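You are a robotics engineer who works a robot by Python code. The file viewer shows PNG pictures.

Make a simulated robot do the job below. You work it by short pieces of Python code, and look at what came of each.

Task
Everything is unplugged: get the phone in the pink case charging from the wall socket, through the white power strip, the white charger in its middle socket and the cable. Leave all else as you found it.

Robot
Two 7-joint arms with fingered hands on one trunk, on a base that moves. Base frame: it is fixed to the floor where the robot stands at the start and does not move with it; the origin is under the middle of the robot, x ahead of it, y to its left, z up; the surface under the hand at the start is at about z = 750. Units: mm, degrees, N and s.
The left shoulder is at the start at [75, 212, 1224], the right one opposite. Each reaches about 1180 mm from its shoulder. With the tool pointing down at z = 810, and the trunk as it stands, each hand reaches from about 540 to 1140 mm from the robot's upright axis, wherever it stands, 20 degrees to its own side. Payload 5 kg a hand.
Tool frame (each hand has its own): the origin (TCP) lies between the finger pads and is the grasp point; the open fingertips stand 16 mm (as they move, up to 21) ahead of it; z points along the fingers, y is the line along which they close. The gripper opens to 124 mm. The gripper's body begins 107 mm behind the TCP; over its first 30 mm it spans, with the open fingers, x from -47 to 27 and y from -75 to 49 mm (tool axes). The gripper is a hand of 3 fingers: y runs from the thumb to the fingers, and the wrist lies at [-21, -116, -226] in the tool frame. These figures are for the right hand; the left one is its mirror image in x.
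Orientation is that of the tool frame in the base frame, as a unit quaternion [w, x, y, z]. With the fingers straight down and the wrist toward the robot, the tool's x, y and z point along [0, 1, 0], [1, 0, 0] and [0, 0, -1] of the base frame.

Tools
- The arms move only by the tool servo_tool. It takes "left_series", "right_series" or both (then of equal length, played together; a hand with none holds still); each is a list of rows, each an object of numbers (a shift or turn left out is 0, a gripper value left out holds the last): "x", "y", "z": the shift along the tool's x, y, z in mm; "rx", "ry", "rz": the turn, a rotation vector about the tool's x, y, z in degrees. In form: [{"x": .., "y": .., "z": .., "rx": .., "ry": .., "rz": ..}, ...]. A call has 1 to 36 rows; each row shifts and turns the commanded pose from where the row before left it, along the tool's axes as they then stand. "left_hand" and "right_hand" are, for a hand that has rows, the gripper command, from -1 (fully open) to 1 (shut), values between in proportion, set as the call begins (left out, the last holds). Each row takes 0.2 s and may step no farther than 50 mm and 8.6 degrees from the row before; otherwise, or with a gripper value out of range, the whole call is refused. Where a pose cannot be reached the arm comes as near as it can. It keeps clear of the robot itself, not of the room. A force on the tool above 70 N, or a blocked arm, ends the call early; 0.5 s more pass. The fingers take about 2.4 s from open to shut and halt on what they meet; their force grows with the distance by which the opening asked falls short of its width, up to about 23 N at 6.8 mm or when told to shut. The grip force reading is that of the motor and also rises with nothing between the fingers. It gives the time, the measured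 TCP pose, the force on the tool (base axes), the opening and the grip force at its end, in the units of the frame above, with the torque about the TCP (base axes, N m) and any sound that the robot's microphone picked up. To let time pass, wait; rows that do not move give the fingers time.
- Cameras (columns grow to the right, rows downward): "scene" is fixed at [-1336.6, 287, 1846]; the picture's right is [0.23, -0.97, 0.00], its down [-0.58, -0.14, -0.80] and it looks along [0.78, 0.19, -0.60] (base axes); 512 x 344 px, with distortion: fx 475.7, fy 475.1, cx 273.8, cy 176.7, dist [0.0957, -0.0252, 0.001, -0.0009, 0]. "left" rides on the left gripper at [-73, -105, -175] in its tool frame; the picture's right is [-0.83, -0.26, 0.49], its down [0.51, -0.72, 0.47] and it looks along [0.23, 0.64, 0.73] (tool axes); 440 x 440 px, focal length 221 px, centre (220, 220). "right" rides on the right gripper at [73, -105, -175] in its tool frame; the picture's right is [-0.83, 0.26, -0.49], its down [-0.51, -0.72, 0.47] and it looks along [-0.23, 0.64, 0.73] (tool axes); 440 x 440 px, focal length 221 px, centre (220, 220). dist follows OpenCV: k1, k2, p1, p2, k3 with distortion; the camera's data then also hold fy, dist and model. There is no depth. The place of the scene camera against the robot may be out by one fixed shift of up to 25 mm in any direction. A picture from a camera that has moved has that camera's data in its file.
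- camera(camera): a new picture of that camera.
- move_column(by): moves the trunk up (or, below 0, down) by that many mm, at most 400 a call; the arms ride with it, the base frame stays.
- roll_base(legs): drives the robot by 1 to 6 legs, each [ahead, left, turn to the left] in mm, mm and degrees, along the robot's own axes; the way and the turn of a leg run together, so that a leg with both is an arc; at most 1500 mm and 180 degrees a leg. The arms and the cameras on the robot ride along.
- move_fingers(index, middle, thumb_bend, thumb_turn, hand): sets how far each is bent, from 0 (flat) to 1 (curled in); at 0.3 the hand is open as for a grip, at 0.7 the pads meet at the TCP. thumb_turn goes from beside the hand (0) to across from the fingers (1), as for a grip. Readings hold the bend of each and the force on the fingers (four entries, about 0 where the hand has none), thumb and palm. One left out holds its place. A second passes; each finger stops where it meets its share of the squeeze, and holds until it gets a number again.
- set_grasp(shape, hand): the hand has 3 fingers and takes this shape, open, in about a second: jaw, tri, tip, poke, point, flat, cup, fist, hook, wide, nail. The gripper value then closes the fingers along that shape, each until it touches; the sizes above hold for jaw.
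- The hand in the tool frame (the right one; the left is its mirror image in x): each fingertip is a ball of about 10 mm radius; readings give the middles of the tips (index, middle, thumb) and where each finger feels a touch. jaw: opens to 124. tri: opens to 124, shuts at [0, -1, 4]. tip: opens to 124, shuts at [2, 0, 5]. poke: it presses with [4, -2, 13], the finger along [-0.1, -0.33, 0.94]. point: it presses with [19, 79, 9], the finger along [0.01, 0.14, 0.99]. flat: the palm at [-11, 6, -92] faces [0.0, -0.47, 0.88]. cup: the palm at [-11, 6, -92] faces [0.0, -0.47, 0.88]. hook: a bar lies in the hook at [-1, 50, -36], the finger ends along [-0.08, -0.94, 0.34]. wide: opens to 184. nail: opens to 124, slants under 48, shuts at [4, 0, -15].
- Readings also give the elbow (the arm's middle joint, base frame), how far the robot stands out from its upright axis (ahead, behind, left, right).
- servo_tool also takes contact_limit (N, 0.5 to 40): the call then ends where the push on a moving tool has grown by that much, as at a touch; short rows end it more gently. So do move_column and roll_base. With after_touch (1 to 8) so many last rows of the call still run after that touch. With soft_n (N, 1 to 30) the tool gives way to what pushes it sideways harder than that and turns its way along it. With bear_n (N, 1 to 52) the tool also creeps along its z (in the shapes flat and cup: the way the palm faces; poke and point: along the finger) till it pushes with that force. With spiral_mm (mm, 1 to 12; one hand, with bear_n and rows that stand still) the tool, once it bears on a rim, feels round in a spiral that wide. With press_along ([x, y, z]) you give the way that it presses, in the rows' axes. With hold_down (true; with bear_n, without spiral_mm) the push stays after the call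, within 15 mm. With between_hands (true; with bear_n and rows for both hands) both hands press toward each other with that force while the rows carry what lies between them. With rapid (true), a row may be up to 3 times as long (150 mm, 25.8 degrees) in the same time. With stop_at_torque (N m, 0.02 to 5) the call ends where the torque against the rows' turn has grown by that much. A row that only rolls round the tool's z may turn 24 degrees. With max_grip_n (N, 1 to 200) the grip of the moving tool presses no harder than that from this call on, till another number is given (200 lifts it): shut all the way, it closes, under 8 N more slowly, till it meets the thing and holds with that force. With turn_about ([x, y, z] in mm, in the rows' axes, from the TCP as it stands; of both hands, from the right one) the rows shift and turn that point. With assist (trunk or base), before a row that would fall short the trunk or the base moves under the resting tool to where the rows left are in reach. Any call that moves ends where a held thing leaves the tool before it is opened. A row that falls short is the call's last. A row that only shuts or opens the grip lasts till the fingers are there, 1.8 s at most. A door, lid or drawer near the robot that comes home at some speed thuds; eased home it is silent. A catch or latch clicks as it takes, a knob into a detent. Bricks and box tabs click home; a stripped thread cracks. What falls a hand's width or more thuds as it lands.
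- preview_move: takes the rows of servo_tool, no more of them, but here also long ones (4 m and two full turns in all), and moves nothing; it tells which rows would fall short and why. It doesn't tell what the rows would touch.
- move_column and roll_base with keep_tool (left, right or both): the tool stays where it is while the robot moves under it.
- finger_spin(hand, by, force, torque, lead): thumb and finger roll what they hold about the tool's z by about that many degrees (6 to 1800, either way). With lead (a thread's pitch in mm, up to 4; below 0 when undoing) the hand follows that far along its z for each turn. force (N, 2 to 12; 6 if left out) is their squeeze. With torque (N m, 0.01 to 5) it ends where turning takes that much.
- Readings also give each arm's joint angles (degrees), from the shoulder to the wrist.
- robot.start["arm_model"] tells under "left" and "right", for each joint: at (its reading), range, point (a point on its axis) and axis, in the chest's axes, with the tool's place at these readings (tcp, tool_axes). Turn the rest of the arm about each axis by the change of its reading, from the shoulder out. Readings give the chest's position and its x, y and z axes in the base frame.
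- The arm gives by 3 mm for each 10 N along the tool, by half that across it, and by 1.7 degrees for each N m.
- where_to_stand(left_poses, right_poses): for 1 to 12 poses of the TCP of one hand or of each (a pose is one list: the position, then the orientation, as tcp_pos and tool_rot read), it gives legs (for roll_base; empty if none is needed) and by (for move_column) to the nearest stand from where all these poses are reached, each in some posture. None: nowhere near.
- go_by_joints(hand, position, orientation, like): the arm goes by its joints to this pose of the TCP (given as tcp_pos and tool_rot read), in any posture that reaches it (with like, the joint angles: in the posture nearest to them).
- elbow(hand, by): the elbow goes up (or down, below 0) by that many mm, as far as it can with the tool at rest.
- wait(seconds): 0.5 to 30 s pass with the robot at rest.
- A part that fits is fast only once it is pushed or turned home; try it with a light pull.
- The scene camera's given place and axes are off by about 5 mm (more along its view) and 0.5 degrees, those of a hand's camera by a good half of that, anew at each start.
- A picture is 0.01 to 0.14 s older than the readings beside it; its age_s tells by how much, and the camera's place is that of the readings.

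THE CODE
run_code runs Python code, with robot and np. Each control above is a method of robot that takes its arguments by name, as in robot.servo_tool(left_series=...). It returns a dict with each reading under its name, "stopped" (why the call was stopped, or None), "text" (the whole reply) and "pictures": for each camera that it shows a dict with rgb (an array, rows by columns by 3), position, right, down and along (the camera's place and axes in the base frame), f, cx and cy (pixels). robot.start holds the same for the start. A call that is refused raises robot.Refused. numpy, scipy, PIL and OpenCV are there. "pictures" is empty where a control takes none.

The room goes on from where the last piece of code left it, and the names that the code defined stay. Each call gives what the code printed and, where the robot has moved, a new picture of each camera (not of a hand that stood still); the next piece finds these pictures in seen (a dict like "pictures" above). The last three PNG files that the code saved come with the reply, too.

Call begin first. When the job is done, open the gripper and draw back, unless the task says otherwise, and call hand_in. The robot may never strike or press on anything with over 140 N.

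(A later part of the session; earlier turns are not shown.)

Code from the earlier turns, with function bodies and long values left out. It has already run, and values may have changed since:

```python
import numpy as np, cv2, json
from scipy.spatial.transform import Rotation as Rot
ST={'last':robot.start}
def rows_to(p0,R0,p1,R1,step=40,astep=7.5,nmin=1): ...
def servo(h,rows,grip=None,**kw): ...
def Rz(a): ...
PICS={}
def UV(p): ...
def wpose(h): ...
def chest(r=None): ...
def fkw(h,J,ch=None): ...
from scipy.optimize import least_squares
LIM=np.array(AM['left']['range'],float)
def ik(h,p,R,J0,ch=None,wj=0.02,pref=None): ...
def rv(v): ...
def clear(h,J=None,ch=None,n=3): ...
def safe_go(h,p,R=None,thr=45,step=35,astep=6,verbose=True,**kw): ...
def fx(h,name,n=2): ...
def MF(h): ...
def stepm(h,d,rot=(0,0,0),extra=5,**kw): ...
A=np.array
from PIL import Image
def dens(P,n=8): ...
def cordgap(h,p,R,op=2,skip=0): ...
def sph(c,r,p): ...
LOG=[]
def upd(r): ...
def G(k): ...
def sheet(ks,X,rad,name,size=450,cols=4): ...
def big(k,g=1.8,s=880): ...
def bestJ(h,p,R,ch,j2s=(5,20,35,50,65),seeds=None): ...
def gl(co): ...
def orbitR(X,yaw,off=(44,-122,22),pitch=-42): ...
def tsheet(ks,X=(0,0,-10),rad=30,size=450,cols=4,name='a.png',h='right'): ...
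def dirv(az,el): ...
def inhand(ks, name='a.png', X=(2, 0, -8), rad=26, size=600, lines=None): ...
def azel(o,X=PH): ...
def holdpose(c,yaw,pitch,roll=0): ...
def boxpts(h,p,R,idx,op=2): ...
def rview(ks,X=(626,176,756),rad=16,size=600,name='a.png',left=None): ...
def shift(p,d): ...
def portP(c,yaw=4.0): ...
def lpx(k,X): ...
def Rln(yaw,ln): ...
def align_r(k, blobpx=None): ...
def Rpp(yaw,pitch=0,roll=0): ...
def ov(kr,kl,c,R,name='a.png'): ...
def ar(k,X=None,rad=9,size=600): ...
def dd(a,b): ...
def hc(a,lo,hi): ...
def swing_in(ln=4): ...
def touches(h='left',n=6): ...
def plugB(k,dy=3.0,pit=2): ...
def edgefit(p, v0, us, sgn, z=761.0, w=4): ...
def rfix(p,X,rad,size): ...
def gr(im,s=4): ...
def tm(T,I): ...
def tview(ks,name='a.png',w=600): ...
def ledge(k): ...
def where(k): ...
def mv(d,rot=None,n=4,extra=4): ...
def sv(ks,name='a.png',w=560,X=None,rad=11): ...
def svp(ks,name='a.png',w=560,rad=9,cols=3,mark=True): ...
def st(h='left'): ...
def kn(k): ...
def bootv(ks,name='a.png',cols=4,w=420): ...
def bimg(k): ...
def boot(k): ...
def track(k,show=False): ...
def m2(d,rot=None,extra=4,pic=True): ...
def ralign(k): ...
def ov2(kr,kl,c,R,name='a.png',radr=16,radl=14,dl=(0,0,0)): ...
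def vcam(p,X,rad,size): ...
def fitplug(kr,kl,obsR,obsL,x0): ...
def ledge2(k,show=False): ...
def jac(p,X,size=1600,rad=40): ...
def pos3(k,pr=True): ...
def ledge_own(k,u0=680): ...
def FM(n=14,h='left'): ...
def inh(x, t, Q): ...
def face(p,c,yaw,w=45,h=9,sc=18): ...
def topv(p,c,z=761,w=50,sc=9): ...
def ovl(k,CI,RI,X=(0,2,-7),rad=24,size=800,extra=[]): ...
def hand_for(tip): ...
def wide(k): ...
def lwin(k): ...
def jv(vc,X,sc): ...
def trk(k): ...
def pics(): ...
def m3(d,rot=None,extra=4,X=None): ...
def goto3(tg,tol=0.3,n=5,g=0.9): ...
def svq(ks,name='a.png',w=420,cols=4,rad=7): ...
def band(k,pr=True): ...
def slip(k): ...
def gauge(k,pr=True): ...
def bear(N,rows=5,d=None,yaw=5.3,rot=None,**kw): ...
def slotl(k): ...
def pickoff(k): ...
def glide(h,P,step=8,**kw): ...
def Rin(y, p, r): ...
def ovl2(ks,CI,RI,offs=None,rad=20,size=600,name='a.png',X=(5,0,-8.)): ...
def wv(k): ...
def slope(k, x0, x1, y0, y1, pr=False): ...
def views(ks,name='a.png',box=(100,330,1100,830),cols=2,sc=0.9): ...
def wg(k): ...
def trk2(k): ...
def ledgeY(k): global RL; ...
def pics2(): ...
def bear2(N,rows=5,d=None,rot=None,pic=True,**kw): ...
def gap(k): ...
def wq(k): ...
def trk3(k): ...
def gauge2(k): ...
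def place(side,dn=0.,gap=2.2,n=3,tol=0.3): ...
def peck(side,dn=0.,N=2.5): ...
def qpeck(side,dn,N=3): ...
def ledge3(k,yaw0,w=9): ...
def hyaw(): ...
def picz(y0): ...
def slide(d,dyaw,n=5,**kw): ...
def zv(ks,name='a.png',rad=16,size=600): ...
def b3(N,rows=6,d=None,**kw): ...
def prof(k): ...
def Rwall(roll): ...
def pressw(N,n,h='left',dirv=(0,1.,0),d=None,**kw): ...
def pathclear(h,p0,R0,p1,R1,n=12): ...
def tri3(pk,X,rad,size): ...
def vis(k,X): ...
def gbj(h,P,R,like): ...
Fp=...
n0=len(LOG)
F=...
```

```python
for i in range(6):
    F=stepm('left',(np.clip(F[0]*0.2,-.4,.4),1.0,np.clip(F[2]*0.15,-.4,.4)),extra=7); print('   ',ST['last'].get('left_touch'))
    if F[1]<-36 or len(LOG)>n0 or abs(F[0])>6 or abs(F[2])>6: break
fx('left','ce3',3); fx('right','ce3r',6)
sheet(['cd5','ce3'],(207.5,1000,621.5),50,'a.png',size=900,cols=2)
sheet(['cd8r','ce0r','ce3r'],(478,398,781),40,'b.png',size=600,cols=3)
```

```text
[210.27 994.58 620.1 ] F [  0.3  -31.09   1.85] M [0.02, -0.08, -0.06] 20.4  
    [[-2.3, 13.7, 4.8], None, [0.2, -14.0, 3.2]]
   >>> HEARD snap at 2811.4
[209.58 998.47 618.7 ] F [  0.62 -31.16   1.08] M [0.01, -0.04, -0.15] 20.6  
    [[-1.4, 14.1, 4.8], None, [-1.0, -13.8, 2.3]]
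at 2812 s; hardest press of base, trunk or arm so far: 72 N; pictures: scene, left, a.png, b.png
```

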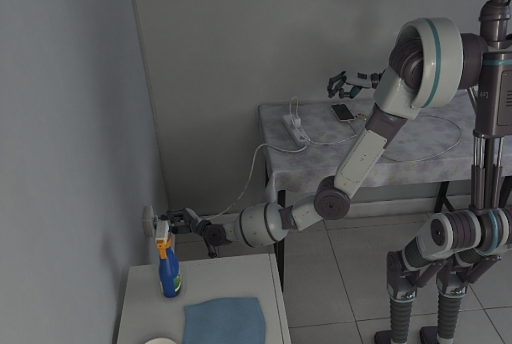

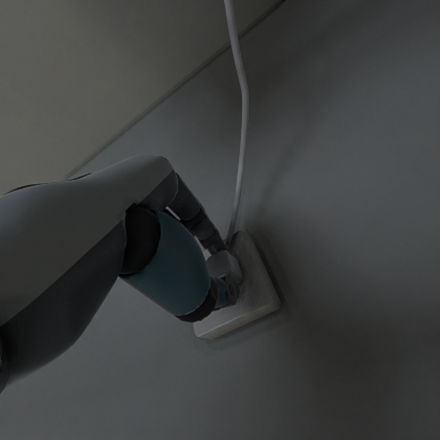

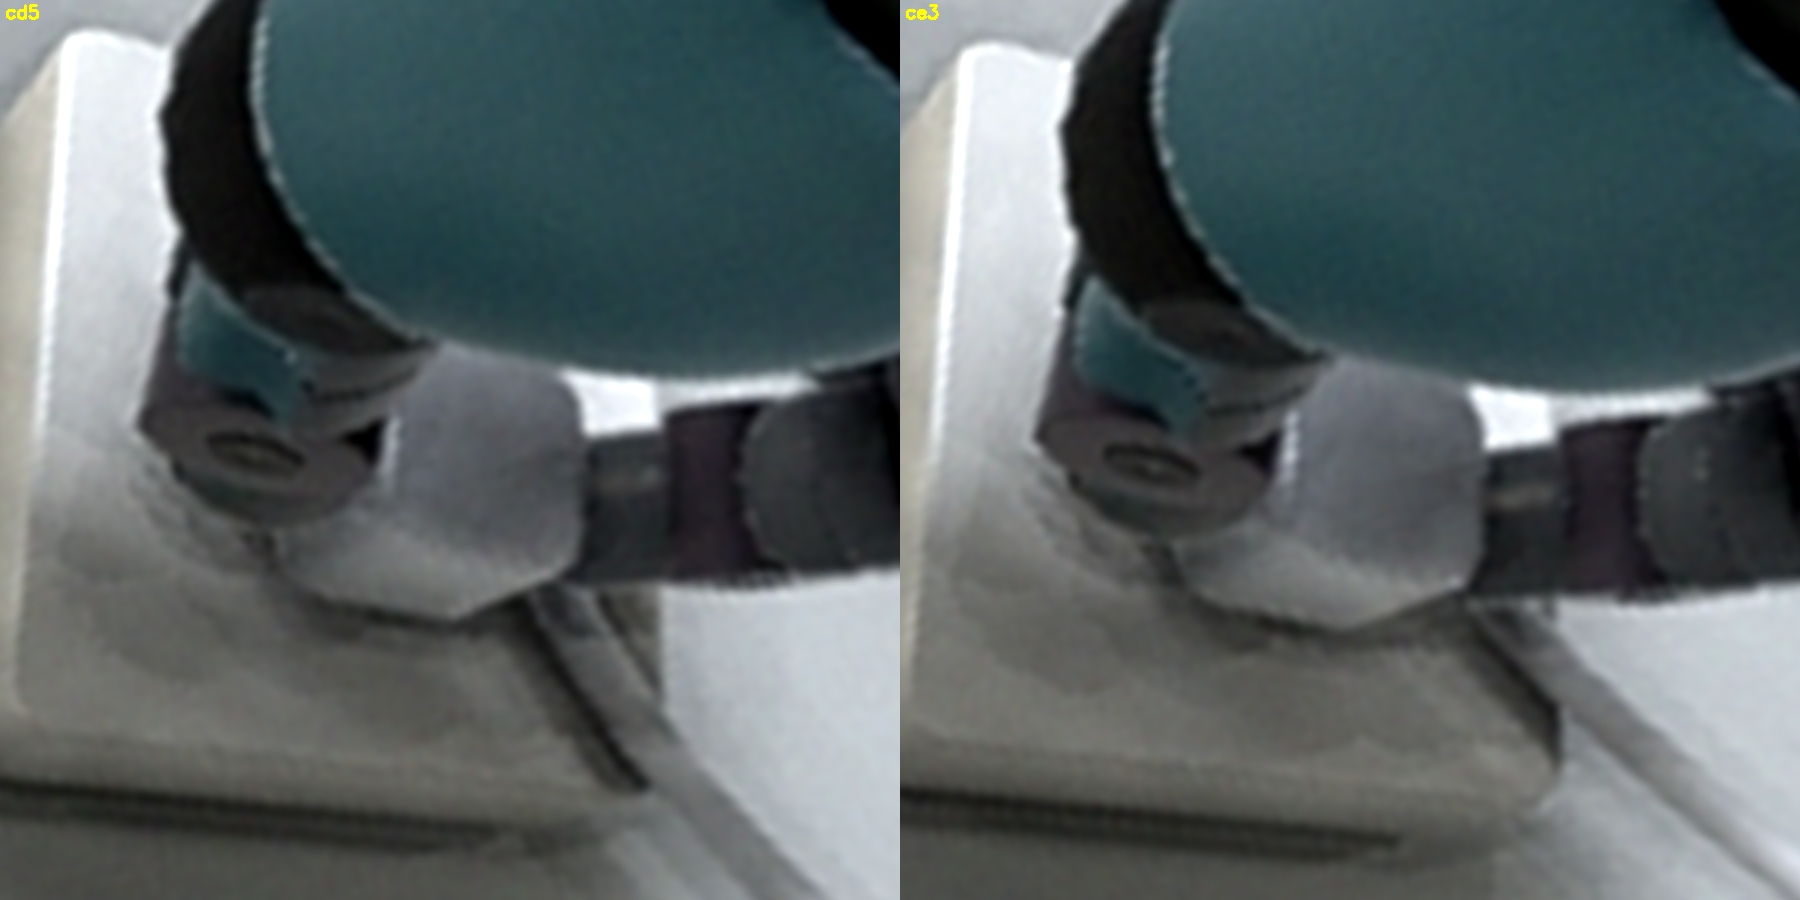

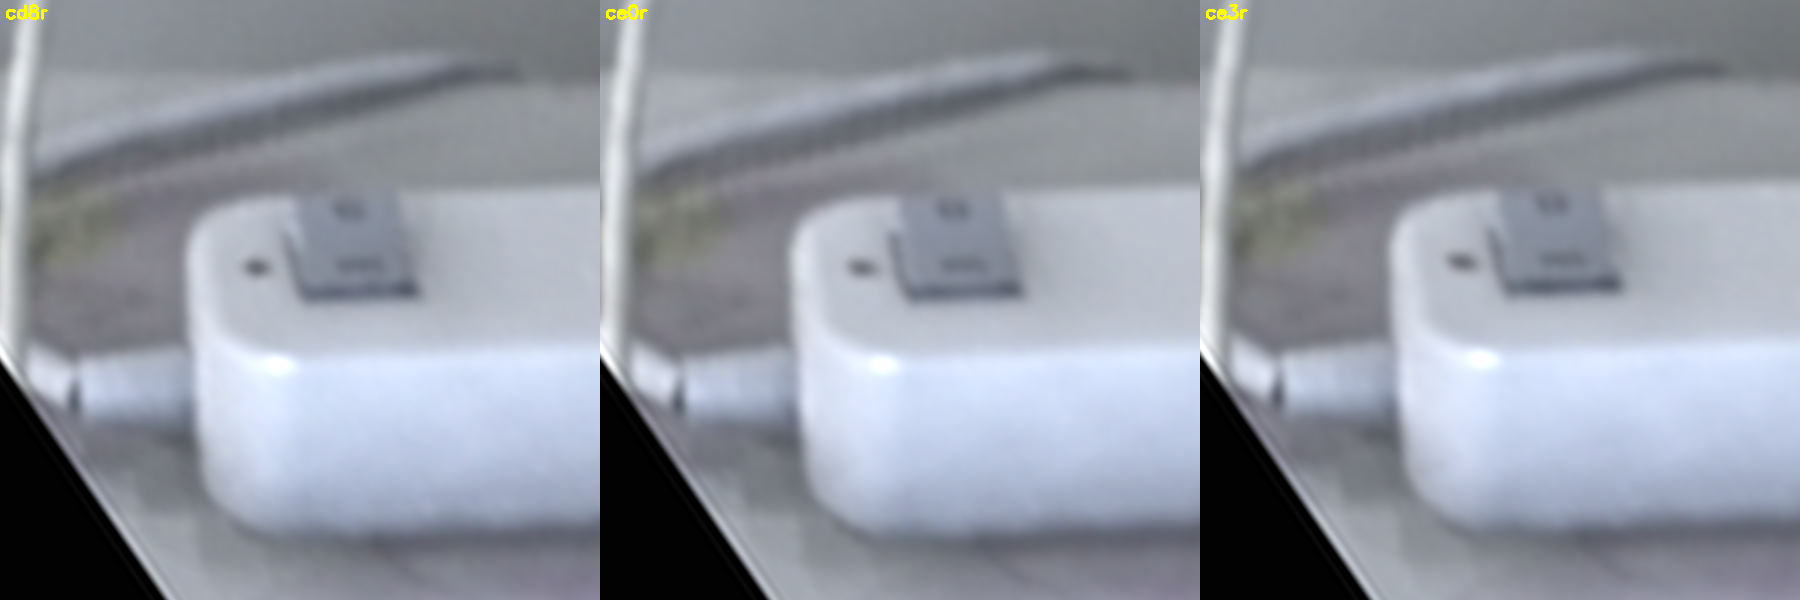

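```python
for i in range(10):
    F=stepm('left',(np.clip(F[0]*0.2,-.4,.4),-min(3,max(0.7,-F[1]/3.0)),np.clip(F[2]*0.15,-.4,.4)),extra=3)
    if F[1]>-3: break
r=servo('left',[{}]*8,grip=0.3); print(r['left_width'],MF('left'))
p,R=wpose('left')
glide('left',p+A([0,-45,0]),step=5,contact_limit=4)
p,R=wpose('left')
glide('left',p+A([-35,-35,10]),step=10,contact_limit=4)
fx('left','ce4',3)
sheet(['cd2','ce4'],(207.5,1000,621.5),50,'a.png',size=900,cols=2); print(LOG)
```

```text
[209.64 998.34 618.7 ] F [  0.85 -21.1    0.  ] M [-0.01, -0.02, -0.15] 20.5  
[209.54 998.06 618.8 ] F [  1.69 -14.19  -1.31] M [-0.02, 0.01, -0.14] 20.3  
[209.69 997.89 618.8 ] F [ 0.84 -9.68 -0.58] M [0.0, -0.04, -0.07] 19.9  
[210.18 997.5  620.1 ] F [ 1.77 -2.77 -2.33] M [-0.05, 0.01, -0.09] 19.7  
44.2 [ 0.28 -1.33 -0.24]
left [210.71 953.88 621.5 ] [-0.08 -0.17 -0.07] 45.1 
left [174.42 917.98 631.4 ] [ 0.2  -0.4   0.08] 45.1 
[(2462.2, 'snap'), (2787.7, 'pop'), (2811.4, 'snap')]
at 2825 s; hardest press of base, trunk or arm so far: 72 N; pictures: scene, left, a.png
```

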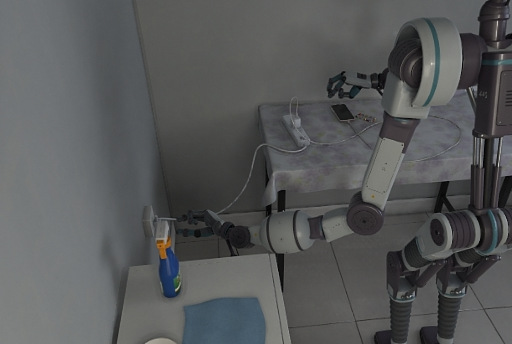

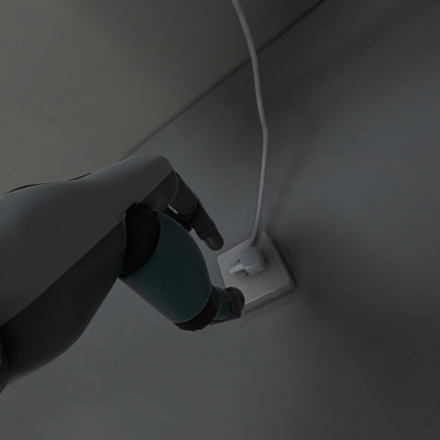

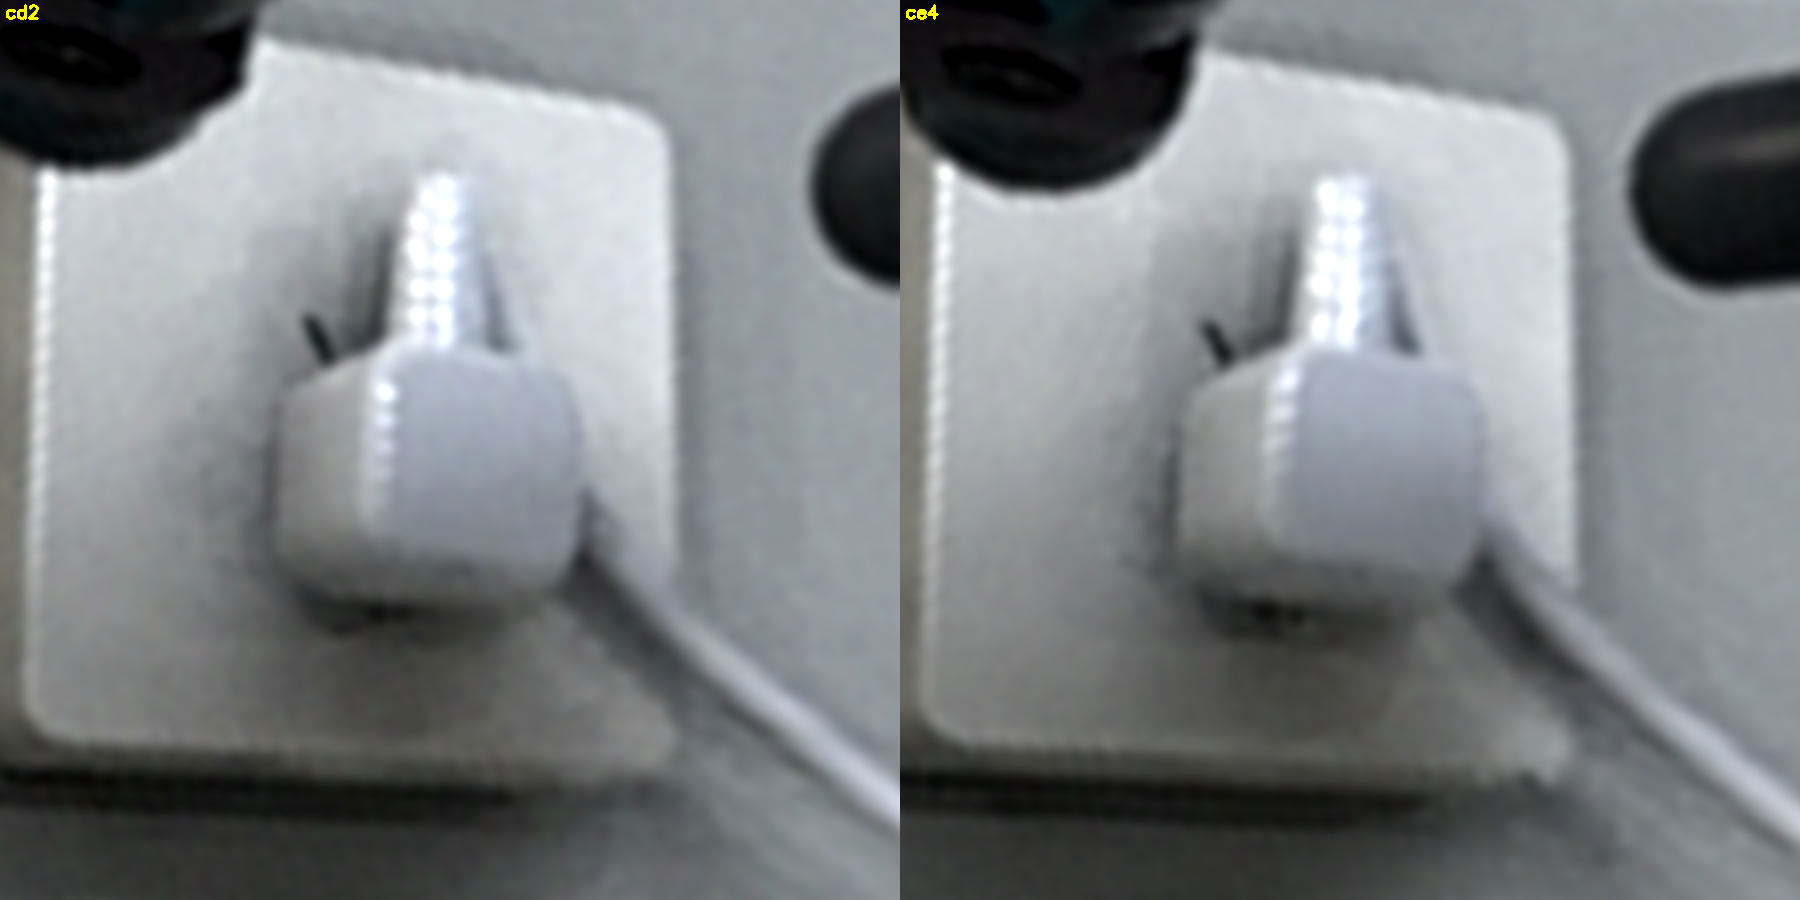

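```python
safe_go('left',A([170,890,720.]),Rwall(-90),thr=40,step=25)
safe_go('left',A([215,860,900.]),rv(A([-10.,0,0]))@Rwall(-90),thr=50,step=30)
bins={}
for k,p in PICS.items():
    a=UV(p['along']); az=np.degrees(np.arctan2(a[1],a[0])); el=np.degrees(np.arcsin(a[2]))
    bins.setdefault((int(round(az/30)*30),int(round(el/20)*20)),[]).append(k)
for b in sorted(bins): print(b,len(bins[b]),bins[b][:4])
```

```text
left uvz [170.23 890.94 717.9 ] F [ 0.26  0.12 -0.9 ] M [0.02, 0.03, -0.03] w 45.3 g 0.2 stop: None
    err [ 0.23  0.94 -2.1 ] [-0.05  0.07 -0.18] J [3.4, 4.0, 62.1, 86.0, -33.3, 13.9, -39.6] elbow [-121.62  274.3   840.8 ]
    clear [(59, 'mains2', 'hand'), (93, 'mains3', 'hand'), (110, 'cab', 'fore')] worst arm 111 arm-arm (299, 'upper', 'upper')
left uvz [215.96 858.68 901.5 ] F [-0.51  0.93 -0.4 ] M [-0.0, -0.01, -0.03] w 45.3 g 0.1 stop: None
    err [ 0.96 -1.32  1.5 ] [ 0.17 -0.19  0.32] J [-18.1, 18.4, 49.9, 115.0, -16.1, -25.0, -27.2] elbow [-260.83  384.22  938.5 ]
    clear [(118, 'cab', 'fore'), (139, 'mains3', 'hand'), (158, 'flap', 'cam')] worst arm 96 arm-arm (299, 'upper', 'upper')
(-150, -80) 2 ['ab0', 'ab1']
(-90, -40) 55 ['z6l', 'z7l', 'z8l', 'r12l']
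(-60, -60) 7 ['p3', 'g4', 'y15l', 'y16l']
(-60, -40) 249 ['t1', 't2', 't3', 't4']
(-60, 0) 29 ['h3l0', 'h4l', 'h5l', 'h8l']
(-30, -60) 3 ['p2', 'g1', 'v2']
(-30, -40) 79 ['s1', 'g5', 'n1', 'n2']
(-30, -20) 4 ['h4', 'k2', 'k3', 'g1l']
(-30, 0) 11 ['k9', 'k10', 'k11', 'k12']
(0, -60) 3 ['l1', 'g3', 'v1']
(0, -40) 11 ['c1', 'c2', 't8', 's3']
(0, -20) 9 ['h1', 'h3', 'k1', 'k4']
(0, 0) 13 ['k7', 'k14', 'k18', 'k19']
(30, -60) 1 ['g2']
(30, -40) 15 ['p1', 'f1', 'k0', 'd0']
(30, -20) 5 ['h2', 'd5', 'd6', 'd7']
(30, 0) 3 ['k8', 'k15', 'r0']
(60, -60) 1 ['l2']
(60, -40) 45 ['kr', 't6', 't7', 'kr2']
(60, -20) 39 ['e1', 'e1b', 'e2', 'e4']
(60, 0) 327 ['r1', 'r2', 'r3', 'q1']
(60, 20) 19 ['cb1', 'cb2', 'cb3', 'cb4']
(90, -40) 1 ['w2r']
(90, -20) 1 ['w3r']
(90, 0) 1 ['d8']
(120, -40) 1 ['l3']
(150, -40) 7 ['x0', 'y3l', 'y4l', 'y5l']
(180, -60) 2 ['u1', 'u2']
(180, -40) 6 ['w1', 'w2', 'w3', 'w4']
at 2831 s; hardest press of base, trunk or arm so far: 72 N; pictures: scene, left
```

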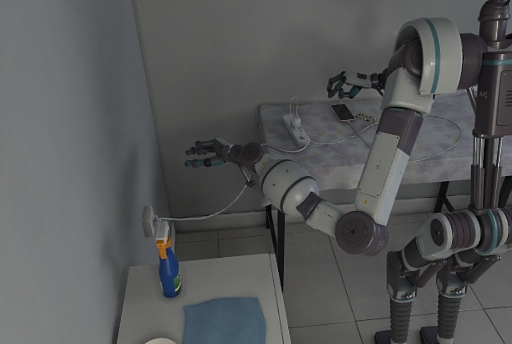

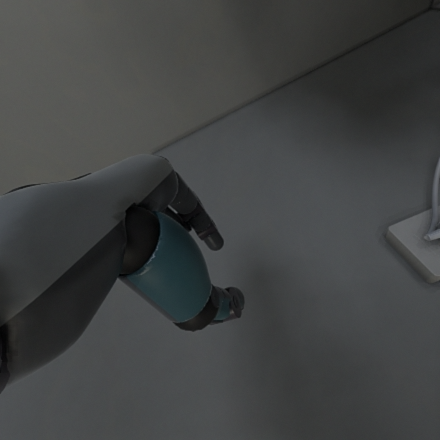

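```python
safe_go('left',A([220,800,1250.]),Rwall(-90),thr=60,step=35)
fx('left','sc0',2)
ch=chest(); p,R=wpose('left'); J=A(ST['last']['left_joint angles'])
seq=[(A([220,800,1280.]),Rwall(-150)),(A([150,800,1300.]),Rz(10)@Rwall(-210)),(A([20,780,1330.]),Rz(35)@Rwall(-255))]
allrows=[]
for P_,R_ in seq:
    rvv=Rot.from_matrix(R.T@R_).as_rotvec()
    for t in np.linspace(0,1,9)[1:]:
        J,e,a=ik('left',p+(P_-p)*t,R@Rot.from_rotvec(rvv*t).as_matrix(),J,ch)
        if t in(0.5,1): print(round(e,1),J.round().tolist(),clear('left',J,ch,2))
    allrows+=rows_to(p,R,P_,R_,120,25); p,R=P_,R_
r=robot.preview_move(left_series=allrows); print(r['text'][:500])
```

```text
left uvz [ 220.28  800.31 1251.5 ] F [0.13 0.06 0.9 ] M [0.03, -0.02, 0.0] w 45.3 g 0.0 stop: None
    err [0.28 0.31 1.5 ] [-0.4   0.01 -0.18] J [-35.9, 36.6, 77.4, 140.5, 8.4, -54.6, -31.0] elbow [-297.51  522.26 1097.5 ]
    clear [(221, 'cab', 'elbow'), (272, 'bottle', 'elbow'), (314, 'lwall', 'hand')] worst arm 131 arm-arm (299, 'upper', 'upper')
0.0 [-12.0, 27.0, 69.0, 140.0, -8.0, -43.0, -18.0] [(124, 'cab', 'elbow'), (314, 'lwall', 'hand')]
0.0 [14.0, 15.0, 65.0, 137.0, -21.0, -29.0, -8.0] [(192, 'cab', 'elbow'), (264, 'flap', 'fore')]
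0.0 [43.0, 2.0, 72.0, 134.0, -30.0, -10.0, -1.0] [(79, 'table', 'elbow'), (137, 'arc', 'fore')]
0.0 [73.0, -4.0, 82.0, 131.0, -28.0, 5.0, 1.0] [(66, 'arc', 'fore'), (180, 'table', 'elbow')]
0.0 [92.0, -1.0, 90.0, 127.0, -20.0, 23.0, -0.0] [(160, 'arc', 'fore'), (277, 'charger', 'elbow')]
0.0 [108.0, 5.0, 91.0, 123.0, -12.0, 34.0, -1.0] [(269, 'arc', 'elbow'), (292, 'bwall', 'elbow')]
every row is in reach
left fingertips at the last pose, as now bent (base frame): [[-276.0, 716.0, 1338.0], [-207.0, 706.0, 1316.0], [-239.0, 765.0, 1320.0]]
at 2836 s; hardest press of base, trunk or arm so far: 72 N; pictures: scene, left
```

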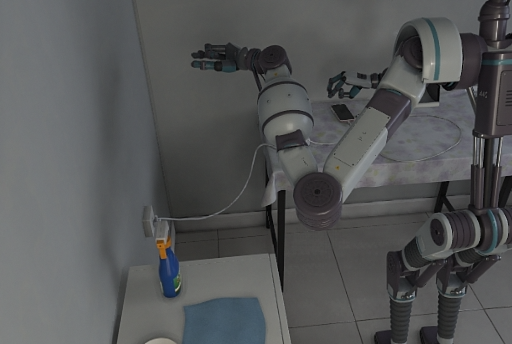

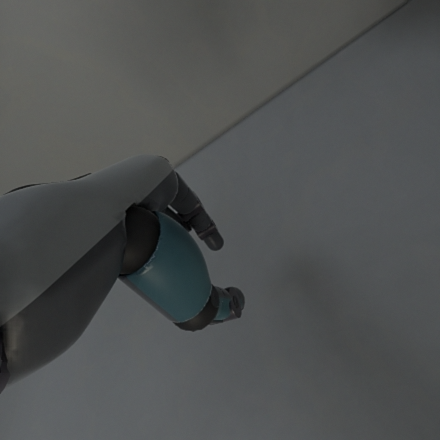

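```python
ch=chest(); p,R=wpose('left'); J=A(ST['last']['left_joint angles'])
up=lambda a: rv(A([a,0,0.]))
seq=[(A([150,830,1450.]),up(30)@Rwall(-40)),(A([-50,820,1550.]),Rz(30)@up(40)@Rwall(0)),(A([-220,700,1600.]),Rz(70)@up(40)@Rwall(10)),(A([-320,560,1620.]),Rz(110)@up(40)@Rwall(20))]
allrows=[]
for P_,R_ in seq:
    rvv=Rot.from_matrix(R.T@R_).as_rotvec()
    for t in np.linspace(0,1,9)[1:]:
        J,e,a=ik('left',p+(P_-p)*t,R@Rot.from_rotvec(rvv*t).as_matrix(),J,ch)
        if t in(0.5,1): print(round(e,1),J.round().tolist(),clear('left',J,ch,2))
    al=R_@A([0.23,0.64,0.73]); print('   look',np.degrees(np.arctan2(al[1],al[0])).round(),np.degrees(np.arcsin(al[2])).round())
    allrows+=rows_to(p,R,P_,R_,120,25); p,R=P_,R_
r=robot.preview_move(left_series=allrows); print(r['text'][:500])
```

```text
0.0 [-52.0, 42.0, 95.0, 140.0, 16.0, -65.0, -51.0] [(263, 'bottle', 'elbow'), (300, 'lwall', 'hand')]
0.0 [-65.0, 42.0, 110.0, 137.0, 21.0, -69.0, -74.0] [(277, 'lwall', 'hand'), (305, 'bottle', 'elbow')]
   look 54.0 4.0
0.0 [-65.0, 46.0, 117.0, 135.0, 19.0, -99.0, -96.0] [(275, 'lwall', 'hand'), (291, 'bottle', 'elbow')]
1.7 [-65.0, 46.0, 118.0, 129.0, 3.0, -114.0, -119.0] [(256, 'lwall', 'hand'), (292, 'bottle', 'elbow')]
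   look 107.0 -1.0
0.0 [-16.0, 59.0, 101.0, 127.0, -46.0, -114.0, -171.0] [(173, 'bottle', 'elbow'), (247, 'cab', 'elbow')]
16.4 [-32.0, 52.0, 113.0, 121.0, -58.0, -114.0, -171.0] [(197, 'bottle', 'elbow'), (264, 'cab', 'elbow')]
   look 153.0 -3.0
37.7 [-37.0, 47.0, 119.0, 114.0, -74.0, -114.0, -171.0] [(223, 'bottle', 'elbow'), (263, 'lwall', 'fore')]
53.4 [-41.0, 42.0, 127.0, 106.0, -89.0, -114.0, -171.0] [(231, 'lwall', 'fore'), (255, 'bottle', 'elbow')]
   look -160.0 -3.0
left hand would fall short: row 8, 9, 10 (row 8: joint 6, 7 at its end (1 is at the shoulder); short by 72.0 mm and 16.0 degrees; another posture of the arm reaches the last pose; with assist the robot looks for a place from which the rows are in reach)
left fingertips at the last pose, as now bent (base frame): [[-505.0, 388.0, 1598.0], [-471.0, 450.0, 1581.0], [-489.0, 431.0, 1643.0]]
at 2836 s; hardest press of base, trunk or arm so far: 72 N; pictures: scene
```

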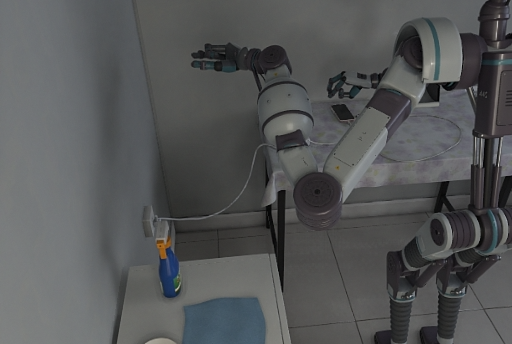

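```python
def lookJ(h,J0,az,el,zmin=1300):
    d=A([np.cos(np.radians(az))*np.cos(np.radians(el)),np.sin(np.radians(az))*np.cos(np.radians(el)),np.sin(np.radians(el))])
    m=A([0.23 if h=='left' else -0.23,0.64,0.73])
    def f(J):
        q,Q_,pts=fkw(h,J,ch); c=clear(h,J,ch,1)[0][0]
        return np.r_[300*(Q_@m-d),0.15*(J-J0),max(0,zmin-q[2])*0.3,max(0,abs(q[1])-800)*0.3,max(0,1080-pts[3][2])*0.3]
    s=least_squares(f,np.clip(J0,LIM[:,0]+12,LIM[:,1]-12),bounds=(LIM[:,0]+10,LIM[:,1]-10),max_nfev=40); return s.x
J=A(ST['last']['left_joint angles']); SC=[]
for az,el in [(75,10),(110,5),(145,0),(180,0),(-150,0)]:
    J1=lookJ('left',J,az,el); q,Q_,pts=fkw('left',J1,ch); al=Q_@A([0.23,0.64,0.73])
    cm=min(clear('left',J+(J1-J)*t,ch,1)[0] for t in np.linspace(0,1,7))
    print(az,J1.round(),q.round(),pts[3].round(),np.degrees(np.arctan2(al[1],al[0])).round(),np.degrees(np.arcsin(al[2])).round(),cm); J=J1; SC.append(J1)
```

```text
75 [-29.  63.  77. 134.   4. -97. -17.] [ 261.  804. 1335.] [-138.  649. 1172.] 75.0 10.0 (173, 'bottle', 'elbow')
110 [  -6.   56.  119.  134.    9. -105.   -7.] [-106.  806. 1473.] [-125.  622. 1090.] 110.0 5.0 (172, 'bottle', 'elbow')
145 [  -9.   53.  134.  134.  -17. -103.   -5.] [-316.  734. 1461.] [-155.  605. 1080.] 145.0 0.0 (184, 'bottle', 'elbow')
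180 [ -18.   47.  137.  133.  -48. -101.   -2.] [-415.  621. 1465.] [-211.  578. 1079.] 180.0 0.0 (192, 'bottle', 'elbow')
-150 [ -25.   40.  137.  128.  -73. -105.    0.] [-444.  525. 1458.] [-269.  537. 1079.] -150.0 0.0 (195, 'cab', 'elbow')
at 2836 s; hardest press of base, trunk or arm so far: 72 N; pictures: none, as the robot has not moved
```

```python
ims=[]
for i,J1 in enumerate(SC[:4]):
    ch=chest(); q,Q_,_=fkw('left',J1,ch)
    try: r=gbj('left',q,Q_,J1)
    except robot.Refused as e: print('refused',e); break
    fx('left','sc%d'%(i+1),2); ims.append(big('sc%d'%(i+1),1.5,800))
    if r['stopped']: break
while len(ims)<4: ims.append(ims[0]*0)
Image.fromarray(np.vstack([np.hstack(ims[:2]),np.hstack(ims[2:])])).save('a.png')
```

```text
[ 261.87  804.26 1334.8 ] [-59.1, 63.4, 96.3, 134.0, 10.1, -95.1, -2.9] None [(219, 'bottle', 'elbow'), (304, 'lwall', 'hand'), (367, 'arc', 'cam')]
refused it found no way there; nothing moved
at 2839 s; hardest press of base, trunk or arm so far: 72 N; pictures: scene, left, a.png
```

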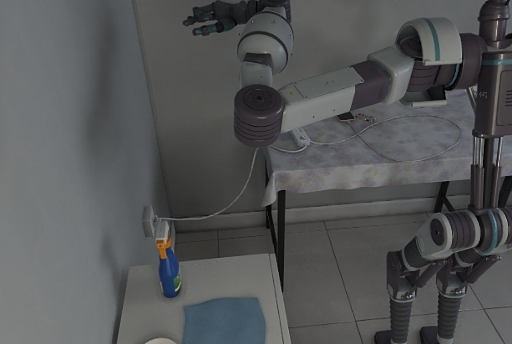

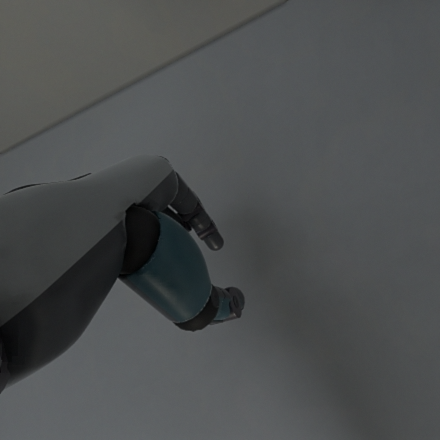

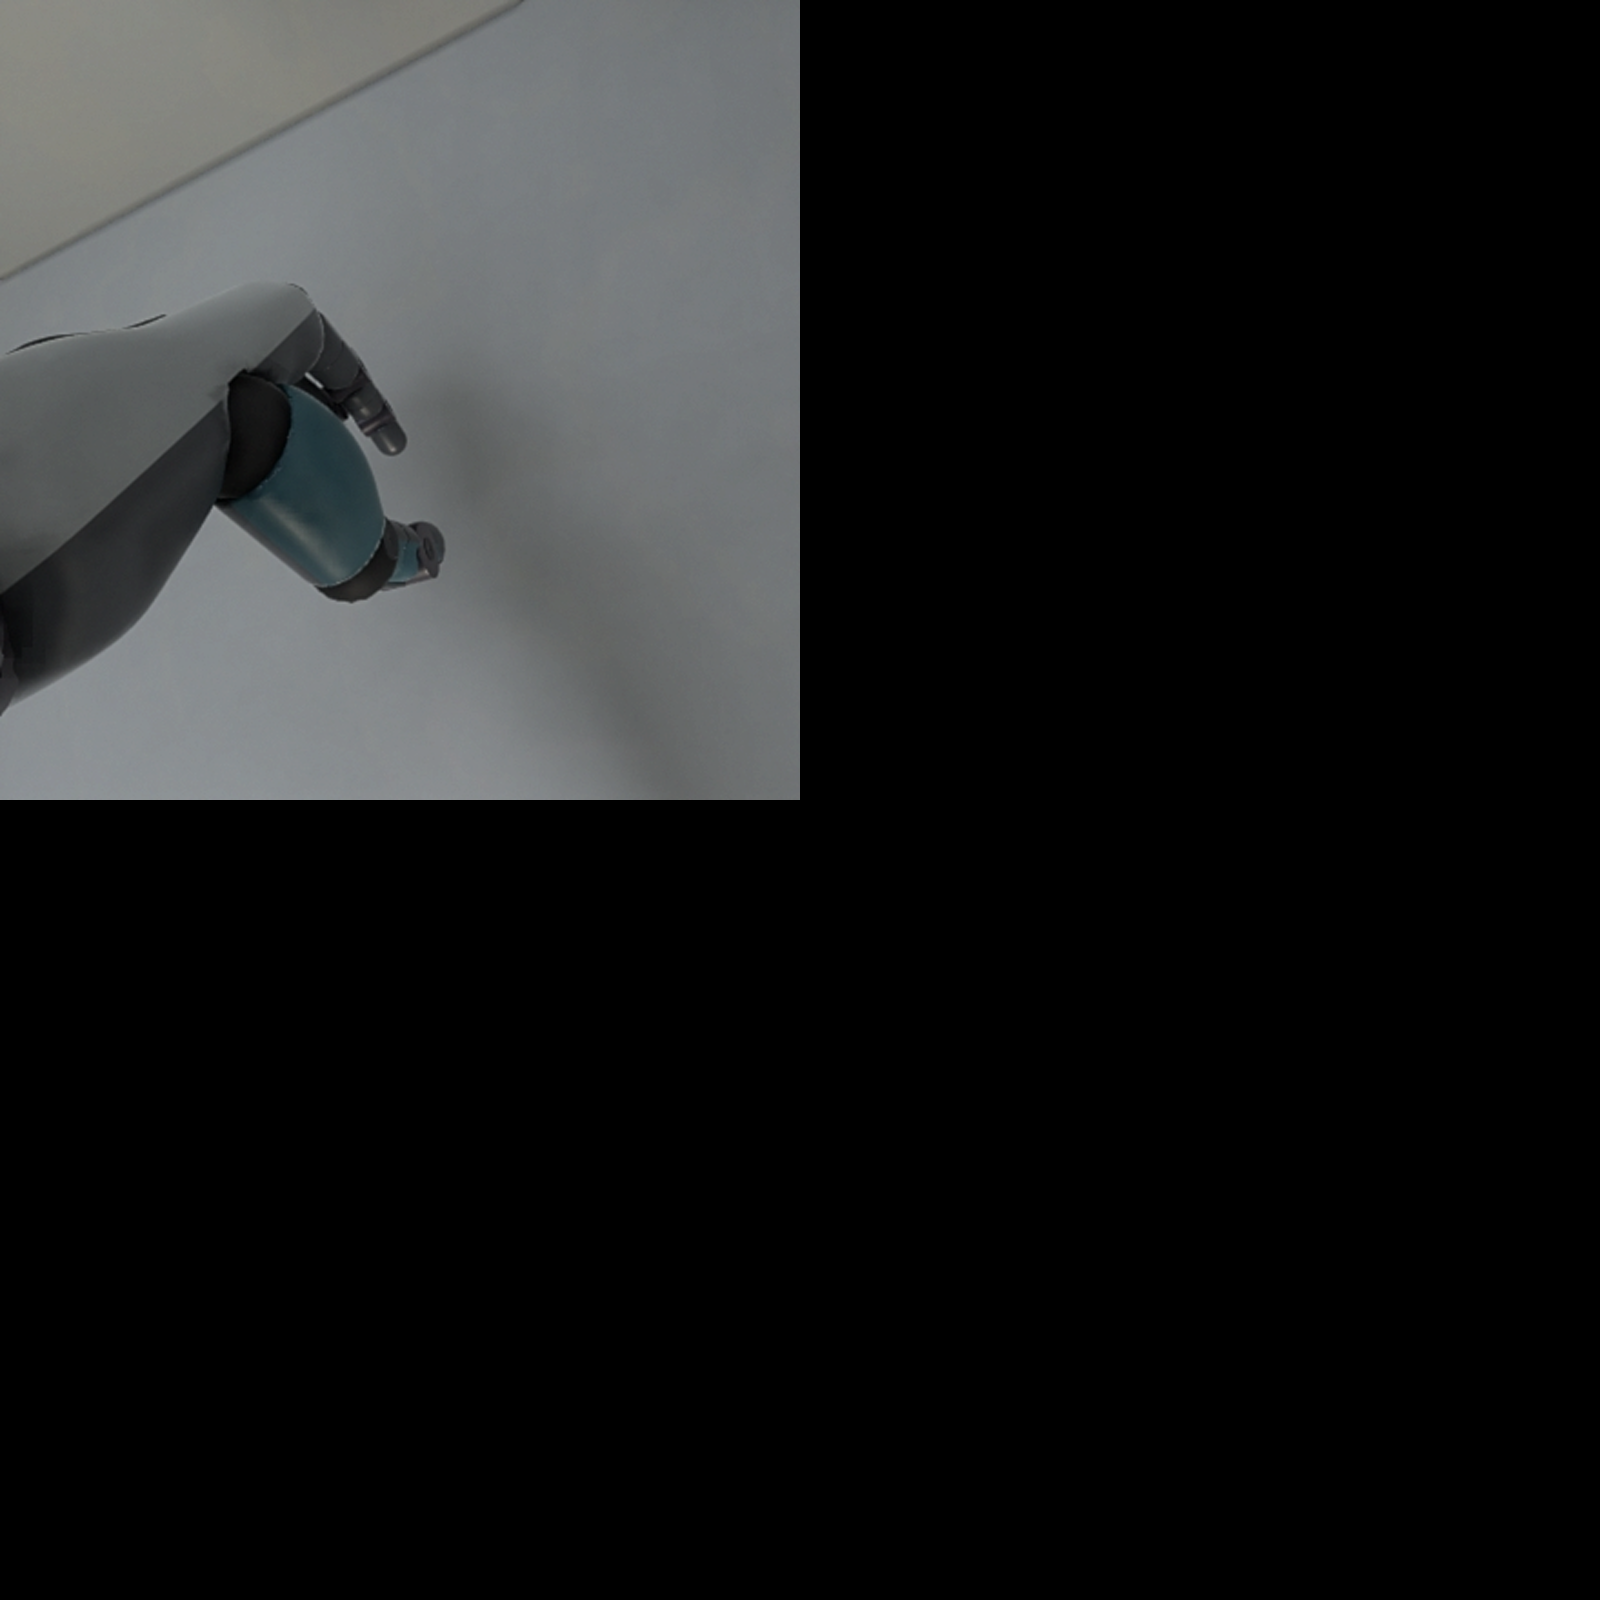

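```python
def lookJ(h,J0,az,el,zmin=1300):
    d=A([np.cos(np.radians(az))*np.cos(np.radians(el)),np.sin(np.radians(az))*np.cos(np.radians(el)),np.sin(np.radians(el))])
    m=A([0.23 if h=='left' else -0.23,0.64,0.73]); lo=LIM[:,0]+10.; hi=LIM[:,1]-10.; lo[5]=-80; hi[5]=80; hi[3]=125
    def f(J):
        q,Q_,pts=fkw(h,J,ch)
        return np.r_[300*(Q_@m-d),0.15*(J-J0),max(0,zmin-q[2])*0.3,max(0,abs(q[1])-820)*0.3,max(0,1100-pts[3][2])*0.3]
    s=least_squares(f,np.clip(J0,lo+1,hi-1),bounds=(lo,hi),max_nfev=60); return s.x
J=A(ST['last']['left_joint angles']); SC=[]; p,R=wpose('left'); allrows=[]
for az,el in [(100,5),(130,0),(165,0),(-165,0)]:
    J1=lookJ('left',J,az,el); q,Q_,pts=fkw('left',J1,ch); al=Q_@A([0.23,0.64,0.73])
    cm=min(clear('left',J+(J1-J)*t,ch,1)[0] for t in np.linspace(0,1,7))
    print(az,J1.round(),q.round(),pts[3].round(),np.degrees(np.arctan2(al[1],al[0])).round(),np.degrees(np.arcsin(al[2])).round(),cm); J=J1; SC.append(J1)
    allrows+=rows_to(p,R,q,Q_,120,25); p,R=q,Q_
r=robot.preview_move(left_series=allrows); print(r['text'][:500])
```

```text
100 [-56.  24. 135. 125.  45. -80.  -3.] [-197.  824. 1484.] [-418.  426. 1228.] 100.0 5.0 (219, 'bottle', 'elbow')
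130 [-53.   9. 136. 113.  36. -80.   0.] [-482.  771. 1449.] [-455.  309. 1201.] 130.0 0.0 (262, 'lwall', 'hand')
165 [-55.  -8. 137. 102.  22. -80.   4.] [-742.  559. 1435.] [-466.  167. 1213.] 165.0 -0.0 (289, 'lwall', 'hand')
-165 [-56. -13. 137.  86.   4. -80.   8.] [-898.  363. 1408.] [-461.  124. 1221.] -165.0 -0.0 (448, 'lwall', 'hand')
every row is in reach
left fingertips at the last pose, as now bent (base frame): [[-997.0, 25.0, 1422.0], [-935.0, 51.0, 1450.0], [-941.0, 20.0, 1391.0]]
at 2839 s; hardest press of base, trunk or arm so far: 72 N; pictures: scene
```

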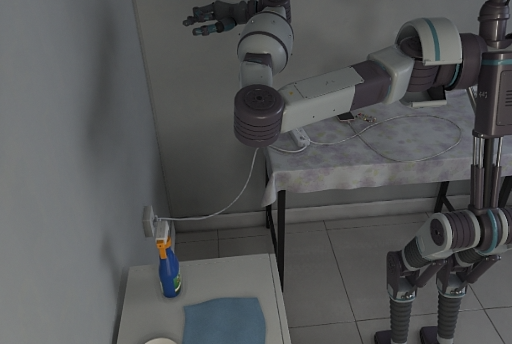

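```python
ims=[]
for i,J1 in enumerate(SC[:2]):
    q,Q_,_=fkw('left',J1,ch)
    ok=safe_go('left',q,Q_,thr=110,step=40,astep=7)
    fx('left','sd%d'%(i+1),2); ims.append(big('sd%d'%(i+1),1.5,880))
    if not ok: break
Image.fromarray(np.hstack(ims)).save('a.png')
```

```text
left uvz [-199.31  824.48 1486.  ] F [ 0.16  0.15 -0.7 ] M [-0.02, 0.01, -0.01] w 45.3 g 0.0 stop: None
    err [-1.91  0.16  1.53] [ 0.19 -0.15  0.16] J [-34.5, 43.1, 139.2, 124.9, 32.8, -97.4, -24.5] elbow [-283.39  550.19 1131.7 ]
    clear [(247, 'bottle', 'elbow'), (252, 'cab', 'elbow'), (268, 'lwall', 'hand')] worst arm 198 arm-arm (299, 'upper', 'upper')
left uvz [-483.04  771.03 1448.  ] F [0.07 0.19 0.1 ] M [0.01, -0.0, 0.0] w 45.3 g 0.1 stop: None
    err [-0.7  -0.2  -1.33] [-0.03  0.05  0.13] J [-44.0, 20.1, 144.3, 113.7, 27.8, -87.9, -12.7] elbow [-408.96  393.   1143.  ]
    clear [(289, 'lwall', 'hand'), (314, 'cab', 'elbow'), (402, 'bottle', 'fore')] worst arm 243 arm-arm (299, 'upper', 'upper')
at 2852 s; hardest press of base, trunk or arm so far: 72 N; pictures: scene, left, a.png
```

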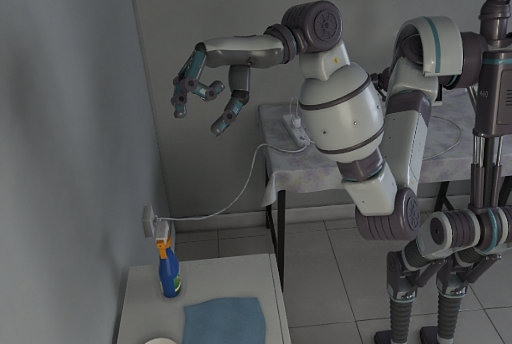

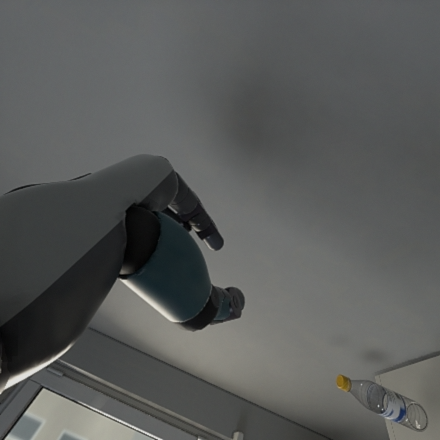

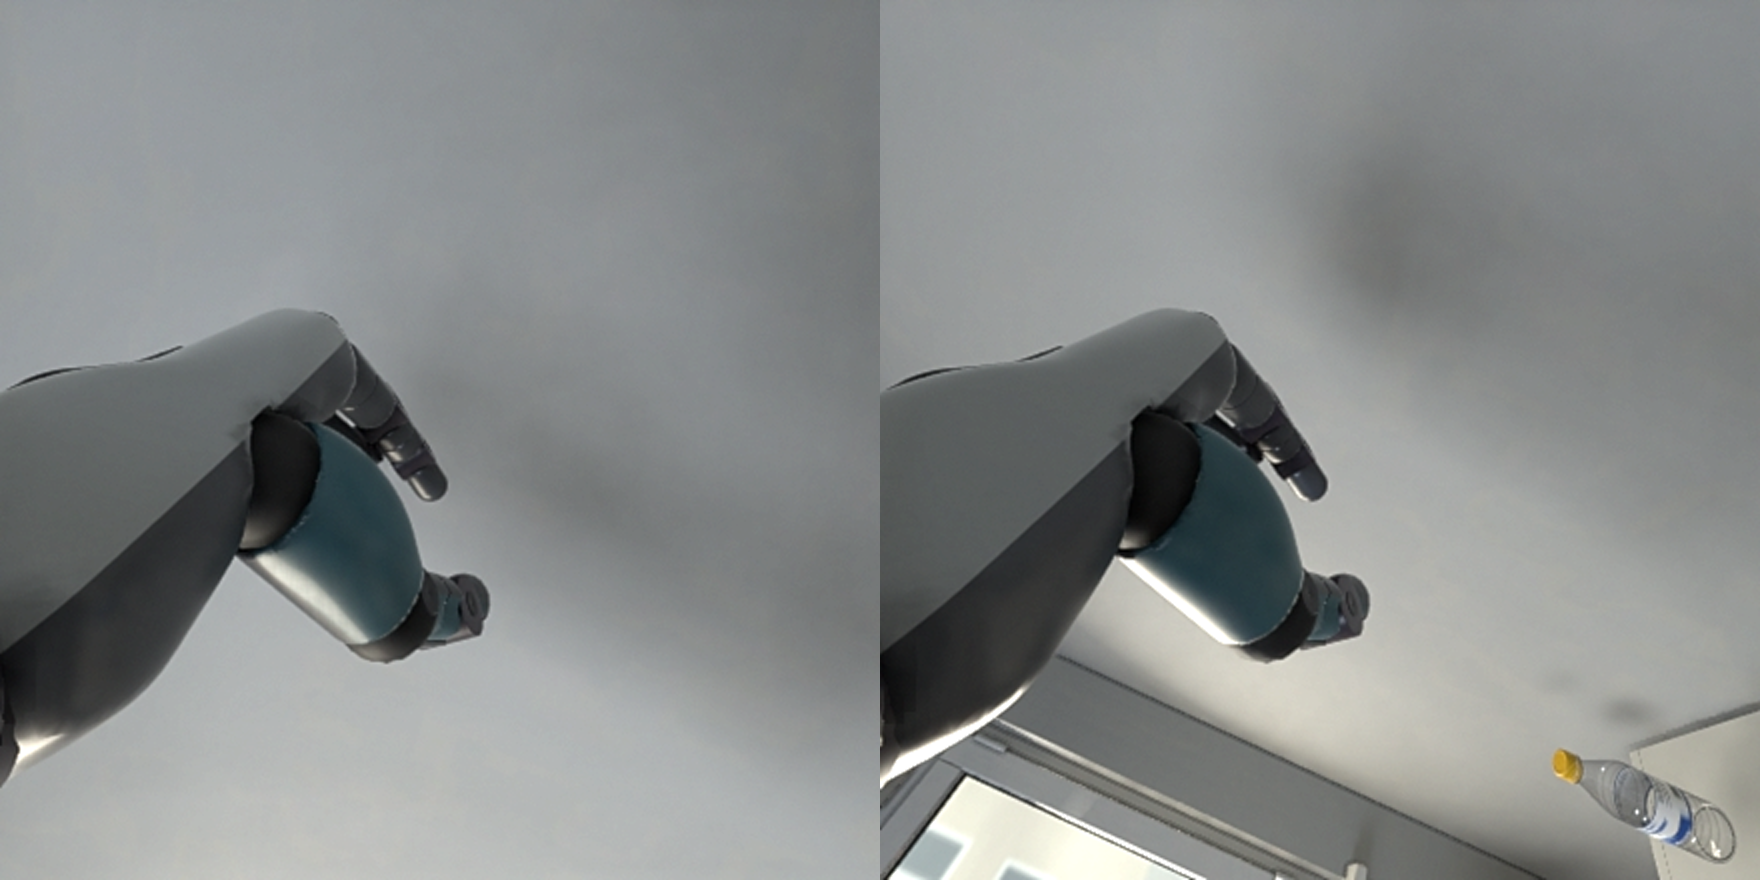

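```python
ims=[]
for i,J1 in enumerate(SC[2:]):
    q,Q_,_=fkw('left',J1,ch)
    ok=safe_go('left',q+A([60,0,0]),Q_,thr=110,step=40,astep=7,contact_limit=None) if False else safe_go('left',q+A([60,0,0]),Q_,thr=110,step=40,astep=7)
    fx('left','sd%d'%(i+3),2); ims.append(big('sd%d'%(i+3),1.3,880))
    break
Image.fromarray(np.hstack(ims)).save('a.png')
```

```text
left uvz [-680.54  559.83 1437.3 ] F [-0.05  0.44  0.  ] M [0.0, 0.0, 0.01] w 45.3 g 0.1 stop: None
    err [1.69 1.04 2.29] [-0.33  0.06 -0.17] J [-47.3, 1.9, 146.9, 111.0, 12.9, -91.4, -6.5] elbow [-451.78  245.15 1154.  ]
    clear [(416, 'cab', 'elbow'), (447, 'lwall', 'hand'), (487, 'arc', 'upper')] worst arm 350 arm-arm (299, 'upper', 'upper')
at 2856 s; hardest press of base, trunk or arm so far: 72 N; pictures: scene, left, a.png
```

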